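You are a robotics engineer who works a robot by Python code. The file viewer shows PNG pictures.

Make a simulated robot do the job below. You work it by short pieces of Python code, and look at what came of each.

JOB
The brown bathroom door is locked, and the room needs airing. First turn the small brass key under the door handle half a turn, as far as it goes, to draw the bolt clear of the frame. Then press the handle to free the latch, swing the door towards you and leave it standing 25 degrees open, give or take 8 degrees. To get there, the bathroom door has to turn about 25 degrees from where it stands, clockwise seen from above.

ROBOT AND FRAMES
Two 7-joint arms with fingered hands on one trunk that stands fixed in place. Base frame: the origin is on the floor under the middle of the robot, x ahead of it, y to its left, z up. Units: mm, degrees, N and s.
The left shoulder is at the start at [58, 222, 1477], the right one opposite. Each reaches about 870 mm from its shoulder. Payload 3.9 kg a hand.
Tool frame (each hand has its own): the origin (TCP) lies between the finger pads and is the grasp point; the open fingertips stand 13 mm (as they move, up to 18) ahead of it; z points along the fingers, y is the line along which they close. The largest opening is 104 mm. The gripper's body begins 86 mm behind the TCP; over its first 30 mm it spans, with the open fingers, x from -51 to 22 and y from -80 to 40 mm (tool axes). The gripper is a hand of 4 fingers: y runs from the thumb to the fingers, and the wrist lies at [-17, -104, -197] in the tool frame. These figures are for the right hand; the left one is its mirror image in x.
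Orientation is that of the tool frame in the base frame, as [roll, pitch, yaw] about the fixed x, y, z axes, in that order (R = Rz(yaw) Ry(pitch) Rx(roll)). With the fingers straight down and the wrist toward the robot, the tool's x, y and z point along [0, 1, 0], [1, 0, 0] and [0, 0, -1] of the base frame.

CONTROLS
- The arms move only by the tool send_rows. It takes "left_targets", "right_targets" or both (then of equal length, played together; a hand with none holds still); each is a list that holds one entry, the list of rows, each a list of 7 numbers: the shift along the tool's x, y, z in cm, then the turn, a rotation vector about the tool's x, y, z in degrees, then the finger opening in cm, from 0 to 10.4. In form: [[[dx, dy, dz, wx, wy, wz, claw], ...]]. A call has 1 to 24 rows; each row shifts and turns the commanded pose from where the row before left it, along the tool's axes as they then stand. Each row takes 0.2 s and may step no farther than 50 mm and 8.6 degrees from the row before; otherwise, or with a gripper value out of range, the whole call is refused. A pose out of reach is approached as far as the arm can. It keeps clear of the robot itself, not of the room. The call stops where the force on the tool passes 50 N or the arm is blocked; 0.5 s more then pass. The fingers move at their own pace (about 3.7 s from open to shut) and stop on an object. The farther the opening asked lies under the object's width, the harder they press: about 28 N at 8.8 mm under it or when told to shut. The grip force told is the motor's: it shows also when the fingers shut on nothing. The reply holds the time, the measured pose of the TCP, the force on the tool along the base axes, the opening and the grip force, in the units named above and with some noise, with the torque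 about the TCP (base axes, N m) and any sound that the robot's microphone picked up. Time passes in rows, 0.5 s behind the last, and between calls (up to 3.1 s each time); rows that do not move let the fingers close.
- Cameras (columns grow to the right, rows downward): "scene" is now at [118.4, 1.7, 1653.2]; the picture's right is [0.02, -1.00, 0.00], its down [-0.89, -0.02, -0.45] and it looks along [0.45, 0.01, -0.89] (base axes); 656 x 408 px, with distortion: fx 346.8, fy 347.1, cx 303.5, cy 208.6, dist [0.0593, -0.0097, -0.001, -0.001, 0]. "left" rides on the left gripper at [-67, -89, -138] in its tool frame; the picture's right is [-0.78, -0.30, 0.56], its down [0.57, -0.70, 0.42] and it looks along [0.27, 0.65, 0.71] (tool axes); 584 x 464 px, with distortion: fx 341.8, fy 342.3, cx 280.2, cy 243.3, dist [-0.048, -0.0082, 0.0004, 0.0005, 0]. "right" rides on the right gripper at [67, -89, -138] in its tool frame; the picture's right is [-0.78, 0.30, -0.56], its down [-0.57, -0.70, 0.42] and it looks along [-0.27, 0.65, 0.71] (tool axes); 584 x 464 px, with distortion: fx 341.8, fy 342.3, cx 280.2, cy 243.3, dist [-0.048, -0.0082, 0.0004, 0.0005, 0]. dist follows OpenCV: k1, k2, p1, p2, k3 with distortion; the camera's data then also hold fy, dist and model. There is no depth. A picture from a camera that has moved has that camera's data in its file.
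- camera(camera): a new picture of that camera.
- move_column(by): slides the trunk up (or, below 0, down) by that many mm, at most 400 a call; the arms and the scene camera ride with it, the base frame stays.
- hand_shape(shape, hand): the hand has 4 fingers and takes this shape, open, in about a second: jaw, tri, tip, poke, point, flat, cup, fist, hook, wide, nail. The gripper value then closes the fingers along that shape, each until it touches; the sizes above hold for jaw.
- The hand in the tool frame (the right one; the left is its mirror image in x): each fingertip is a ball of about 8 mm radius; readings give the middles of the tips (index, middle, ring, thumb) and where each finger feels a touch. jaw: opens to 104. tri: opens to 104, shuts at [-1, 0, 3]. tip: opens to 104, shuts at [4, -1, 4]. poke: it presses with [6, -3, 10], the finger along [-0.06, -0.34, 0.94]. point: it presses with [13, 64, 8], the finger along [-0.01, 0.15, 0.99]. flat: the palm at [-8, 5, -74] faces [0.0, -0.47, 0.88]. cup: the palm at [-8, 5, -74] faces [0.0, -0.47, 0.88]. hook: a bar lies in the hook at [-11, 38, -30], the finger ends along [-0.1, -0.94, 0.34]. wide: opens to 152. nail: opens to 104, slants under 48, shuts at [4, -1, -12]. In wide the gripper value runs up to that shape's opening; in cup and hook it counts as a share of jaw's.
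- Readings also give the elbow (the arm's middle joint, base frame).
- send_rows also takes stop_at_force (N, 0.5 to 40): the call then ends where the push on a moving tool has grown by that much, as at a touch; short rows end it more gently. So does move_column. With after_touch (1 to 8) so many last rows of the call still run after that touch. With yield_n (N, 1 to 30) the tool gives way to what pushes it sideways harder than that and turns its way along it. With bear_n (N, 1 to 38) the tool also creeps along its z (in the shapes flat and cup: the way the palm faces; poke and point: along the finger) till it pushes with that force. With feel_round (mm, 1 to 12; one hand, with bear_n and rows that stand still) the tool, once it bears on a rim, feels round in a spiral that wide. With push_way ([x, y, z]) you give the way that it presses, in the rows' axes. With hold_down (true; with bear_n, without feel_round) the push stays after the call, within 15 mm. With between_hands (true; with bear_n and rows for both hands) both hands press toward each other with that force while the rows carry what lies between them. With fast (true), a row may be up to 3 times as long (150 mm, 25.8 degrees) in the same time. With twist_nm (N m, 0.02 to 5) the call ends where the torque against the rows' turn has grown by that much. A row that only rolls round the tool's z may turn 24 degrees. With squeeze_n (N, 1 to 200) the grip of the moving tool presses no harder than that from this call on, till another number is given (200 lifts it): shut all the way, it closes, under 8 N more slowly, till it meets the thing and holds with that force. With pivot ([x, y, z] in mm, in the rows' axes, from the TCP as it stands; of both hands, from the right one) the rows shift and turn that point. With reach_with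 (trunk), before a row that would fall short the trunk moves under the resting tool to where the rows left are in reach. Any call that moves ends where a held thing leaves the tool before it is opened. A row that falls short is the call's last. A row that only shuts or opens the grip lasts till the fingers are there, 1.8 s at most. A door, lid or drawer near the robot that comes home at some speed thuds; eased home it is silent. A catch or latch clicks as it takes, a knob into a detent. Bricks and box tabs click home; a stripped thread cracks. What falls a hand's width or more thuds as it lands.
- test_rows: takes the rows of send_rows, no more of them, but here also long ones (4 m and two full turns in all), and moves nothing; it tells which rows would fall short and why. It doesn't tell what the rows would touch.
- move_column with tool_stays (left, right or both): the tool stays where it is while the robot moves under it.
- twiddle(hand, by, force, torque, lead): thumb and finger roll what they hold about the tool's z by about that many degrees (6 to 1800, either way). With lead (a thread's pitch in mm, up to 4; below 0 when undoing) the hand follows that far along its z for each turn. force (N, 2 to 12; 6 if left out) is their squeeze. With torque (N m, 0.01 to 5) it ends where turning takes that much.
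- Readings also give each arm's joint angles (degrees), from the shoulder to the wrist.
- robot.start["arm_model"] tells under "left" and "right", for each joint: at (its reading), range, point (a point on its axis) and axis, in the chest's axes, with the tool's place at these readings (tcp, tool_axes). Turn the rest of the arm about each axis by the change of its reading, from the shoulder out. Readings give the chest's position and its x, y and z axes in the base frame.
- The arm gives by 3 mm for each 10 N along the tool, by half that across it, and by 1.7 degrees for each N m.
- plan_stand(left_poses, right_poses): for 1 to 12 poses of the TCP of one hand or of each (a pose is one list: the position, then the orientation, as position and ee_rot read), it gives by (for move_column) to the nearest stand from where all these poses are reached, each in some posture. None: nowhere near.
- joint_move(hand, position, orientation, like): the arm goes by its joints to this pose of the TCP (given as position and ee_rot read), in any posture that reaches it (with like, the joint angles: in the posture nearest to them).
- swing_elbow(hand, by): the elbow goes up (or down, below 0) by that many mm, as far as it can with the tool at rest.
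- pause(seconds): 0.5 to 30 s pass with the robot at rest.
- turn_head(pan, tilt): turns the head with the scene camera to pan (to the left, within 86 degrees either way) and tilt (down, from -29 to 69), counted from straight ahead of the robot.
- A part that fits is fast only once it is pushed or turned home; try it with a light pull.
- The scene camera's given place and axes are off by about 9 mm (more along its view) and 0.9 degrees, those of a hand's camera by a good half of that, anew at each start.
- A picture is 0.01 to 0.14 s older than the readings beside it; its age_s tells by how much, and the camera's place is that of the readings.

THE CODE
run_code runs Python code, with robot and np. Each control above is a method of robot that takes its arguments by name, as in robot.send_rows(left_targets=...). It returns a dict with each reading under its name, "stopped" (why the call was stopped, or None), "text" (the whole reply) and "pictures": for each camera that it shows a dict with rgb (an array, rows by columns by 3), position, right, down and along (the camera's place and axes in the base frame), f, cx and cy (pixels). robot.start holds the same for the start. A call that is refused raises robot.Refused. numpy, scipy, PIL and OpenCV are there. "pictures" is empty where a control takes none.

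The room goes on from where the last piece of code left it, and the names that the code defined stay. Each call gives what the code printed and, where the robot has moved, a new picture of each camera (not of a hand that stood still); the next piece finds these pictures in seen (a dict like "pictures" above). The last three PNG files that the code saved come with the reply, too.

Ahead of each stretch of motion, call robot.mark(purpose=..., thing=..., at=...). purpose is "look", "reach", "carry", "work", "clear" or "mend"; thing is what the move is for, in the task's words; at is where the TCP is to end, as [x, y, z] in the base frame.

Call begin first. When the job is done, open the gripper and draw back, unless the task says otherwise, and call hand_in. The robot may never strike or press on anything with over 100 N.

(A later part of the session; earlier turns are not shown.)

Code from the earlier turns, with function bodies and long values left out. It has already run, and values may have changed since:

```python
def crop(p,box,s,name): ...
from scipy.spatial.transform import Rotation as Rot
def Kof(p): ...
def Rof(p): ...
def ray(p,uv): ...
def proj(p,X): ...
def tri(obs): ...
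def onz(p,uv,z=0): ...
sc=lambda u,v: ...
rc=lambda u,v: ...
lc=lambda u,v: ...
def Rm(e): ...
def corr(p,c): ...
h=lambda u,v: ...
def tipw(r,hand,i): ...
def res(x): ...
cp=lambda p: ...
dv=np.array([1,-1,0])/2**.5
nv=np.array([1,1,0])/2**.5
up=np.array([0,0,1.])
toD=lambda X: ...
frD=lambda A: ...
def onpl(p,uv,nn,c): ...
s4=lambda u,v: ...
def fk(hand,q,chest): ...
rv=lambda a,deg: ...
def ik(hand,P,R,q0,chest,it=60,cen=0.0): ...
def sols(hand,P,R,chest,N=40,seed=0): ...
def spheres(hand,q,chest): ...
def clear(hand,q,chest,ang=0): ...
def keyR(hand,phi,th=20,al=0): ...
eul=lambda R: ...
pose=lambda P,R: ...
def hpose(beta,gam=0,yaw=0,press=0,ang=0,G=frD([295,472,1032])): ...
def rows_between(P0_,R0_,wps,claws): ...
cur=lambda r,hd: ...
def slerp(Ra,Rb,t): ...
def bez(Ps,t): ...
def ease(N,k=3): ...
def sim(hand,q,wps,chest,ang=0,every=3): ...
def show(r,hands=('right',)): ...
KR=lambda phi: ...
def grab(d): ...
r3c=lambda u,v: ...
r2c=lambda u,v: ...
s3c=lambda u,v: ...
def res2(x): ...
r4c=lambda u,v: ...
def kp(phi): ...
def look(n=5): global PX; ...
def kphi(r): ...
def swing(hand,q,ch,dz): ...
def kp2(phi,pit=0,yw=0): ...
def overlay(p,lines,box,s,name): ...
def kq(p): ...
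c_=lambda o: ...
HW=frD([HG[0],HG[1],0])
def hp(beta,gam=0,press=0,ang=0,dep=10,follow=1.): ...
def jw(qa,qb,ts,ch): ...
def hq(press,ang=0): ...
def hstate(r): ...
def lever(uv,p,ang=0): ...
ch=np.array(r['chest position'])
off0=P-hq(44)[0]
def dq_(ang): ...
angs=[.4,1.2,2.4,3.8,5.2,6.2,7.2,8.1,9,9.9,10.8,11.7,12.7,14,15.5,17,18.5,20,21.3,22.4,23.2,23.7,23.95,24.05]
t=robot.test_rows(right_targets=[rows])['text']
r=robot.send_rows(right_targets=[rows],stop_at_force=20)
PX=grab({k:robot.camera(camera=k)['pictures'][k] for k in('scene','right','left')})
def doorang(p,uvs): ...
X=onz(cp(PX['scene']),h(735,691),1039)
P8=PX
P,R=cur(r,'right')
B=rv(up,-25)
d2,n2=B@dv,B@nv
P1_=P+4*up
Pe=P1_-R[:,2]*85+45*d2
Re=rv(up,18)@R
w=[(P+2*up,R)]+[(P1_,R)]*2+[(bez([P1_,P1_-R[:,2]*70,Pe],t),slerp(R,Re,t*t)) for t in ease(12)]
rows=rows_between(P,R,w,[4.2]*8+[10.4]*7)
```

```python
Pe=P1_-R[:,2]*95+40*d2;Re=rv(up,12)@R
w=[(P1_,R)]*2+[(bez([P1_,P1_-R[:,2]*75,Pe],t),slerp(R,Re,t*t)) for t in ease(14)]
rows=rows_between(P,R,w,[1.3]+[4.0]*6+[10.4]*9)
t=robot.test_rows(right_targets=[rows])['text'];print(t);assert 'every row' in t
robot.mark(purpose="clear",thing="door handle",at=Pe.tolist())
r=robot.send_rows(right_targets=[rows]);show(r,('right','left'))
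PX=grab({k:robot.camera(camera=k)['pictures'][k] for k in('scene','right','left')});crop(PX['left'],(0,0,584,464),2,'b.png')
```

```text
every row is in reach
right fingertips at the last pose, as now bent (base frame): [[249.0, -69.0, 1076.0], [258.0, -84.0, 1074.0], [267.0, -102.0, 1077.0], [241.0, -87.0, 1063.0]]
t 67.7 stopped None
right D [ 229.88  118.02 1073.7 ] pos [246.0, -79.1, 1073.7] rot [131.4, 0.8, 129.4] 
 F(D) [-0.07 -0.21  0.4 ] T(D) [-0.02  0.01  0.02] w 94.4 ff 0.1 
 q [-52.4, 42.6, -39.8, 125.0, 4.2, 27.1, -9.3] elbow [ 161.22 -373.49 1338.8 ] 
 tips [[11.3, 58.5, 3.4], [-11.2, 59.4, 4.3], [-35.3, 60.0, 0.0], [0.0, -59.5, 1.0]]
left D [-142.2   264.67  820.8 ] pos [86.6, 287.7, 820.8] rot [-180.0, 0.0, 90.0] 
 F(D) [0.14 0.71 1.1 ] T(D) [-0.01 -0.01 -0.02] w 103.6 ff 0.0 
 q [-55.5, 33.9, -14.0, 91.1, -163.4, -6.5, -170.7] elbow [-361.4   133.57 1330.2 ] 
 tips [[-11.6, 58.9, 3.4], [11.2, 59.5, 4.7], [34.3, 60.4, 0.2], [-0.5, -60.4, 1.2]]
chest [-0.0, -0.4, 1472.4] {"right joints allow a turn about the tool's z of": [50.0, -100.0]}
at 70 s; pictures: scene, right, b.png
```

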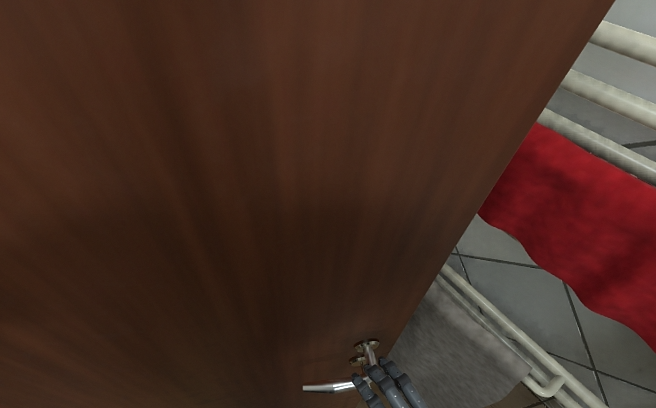

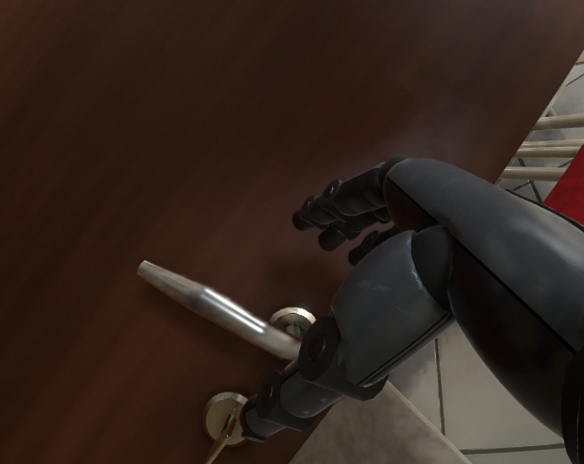

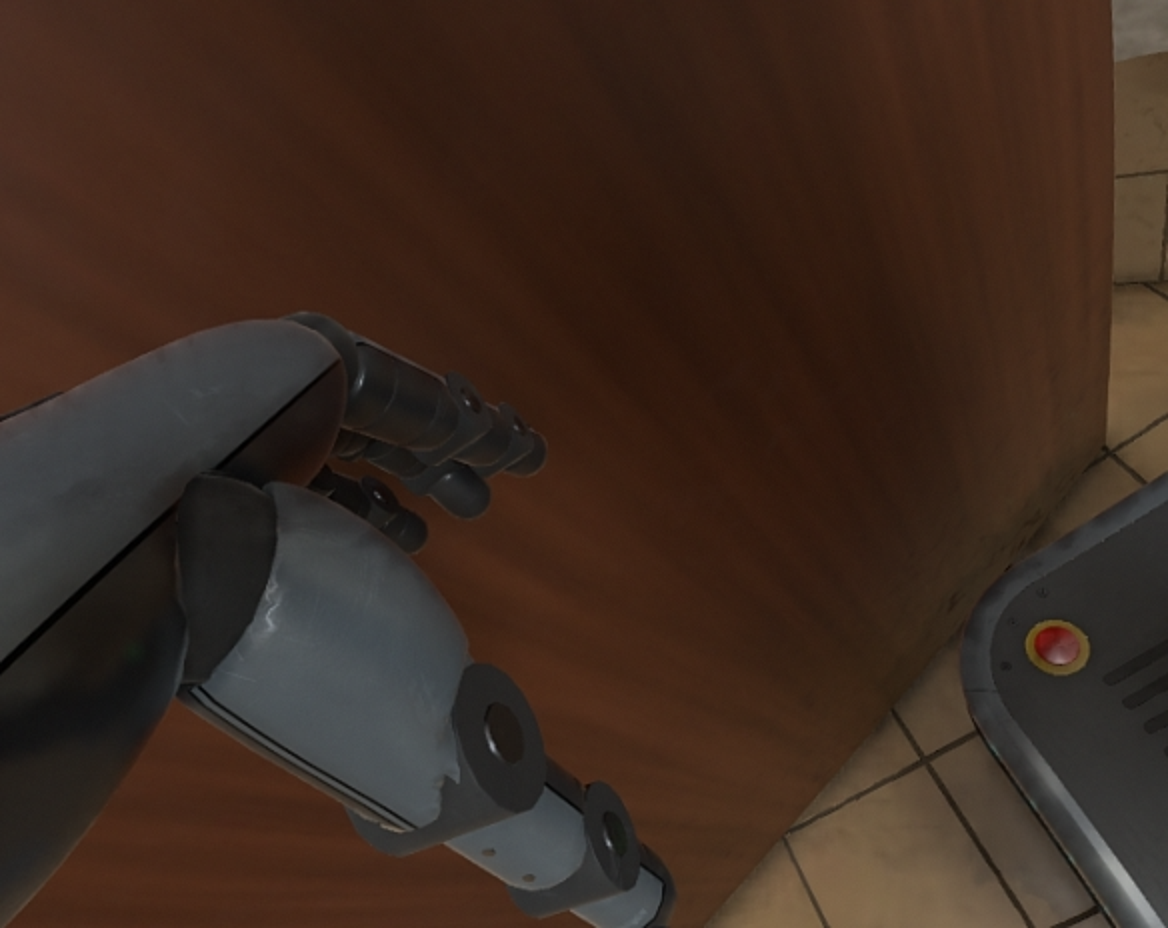

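```python
P9=grab({k:robot.camera(camera=k)['pictures'][k] for k in('scene','left')})
def edge(p,row=30):
    g=np.array(p['rgb']).astype(float)[row,540:640,1];return 540+int(np.argmax(np.diff(g)))
print(edge(P8['scene']),edge(PX['scene']),edge(P9['scene']))
print(doorang(P9['left'],[h(708,925),h(892,707),h(1103,448)]))
n2=rv(up,-25.7)@nv
for hd in('right','left'): print(hd,[round((HW-tipw(r,hd,i))@n2-8) for i in range(4)],clear(hd,r[hd+'_joint angles'],ch,25.7)['door'])
```

```text
599 595 595
(np.float64(25.290527566922094), [np.float64(51.18391631892415), np.float64(25.830081722195885), np.float64(25.72204827698681)])
right [56, 47, 42, 127] (112, 'hand')
left [68, 60, 52, 177] (75, 'hand')
at 72 s; pictures: none, as the robot has not moved
```

Request:
hand_in()

```text
Handed in.
```

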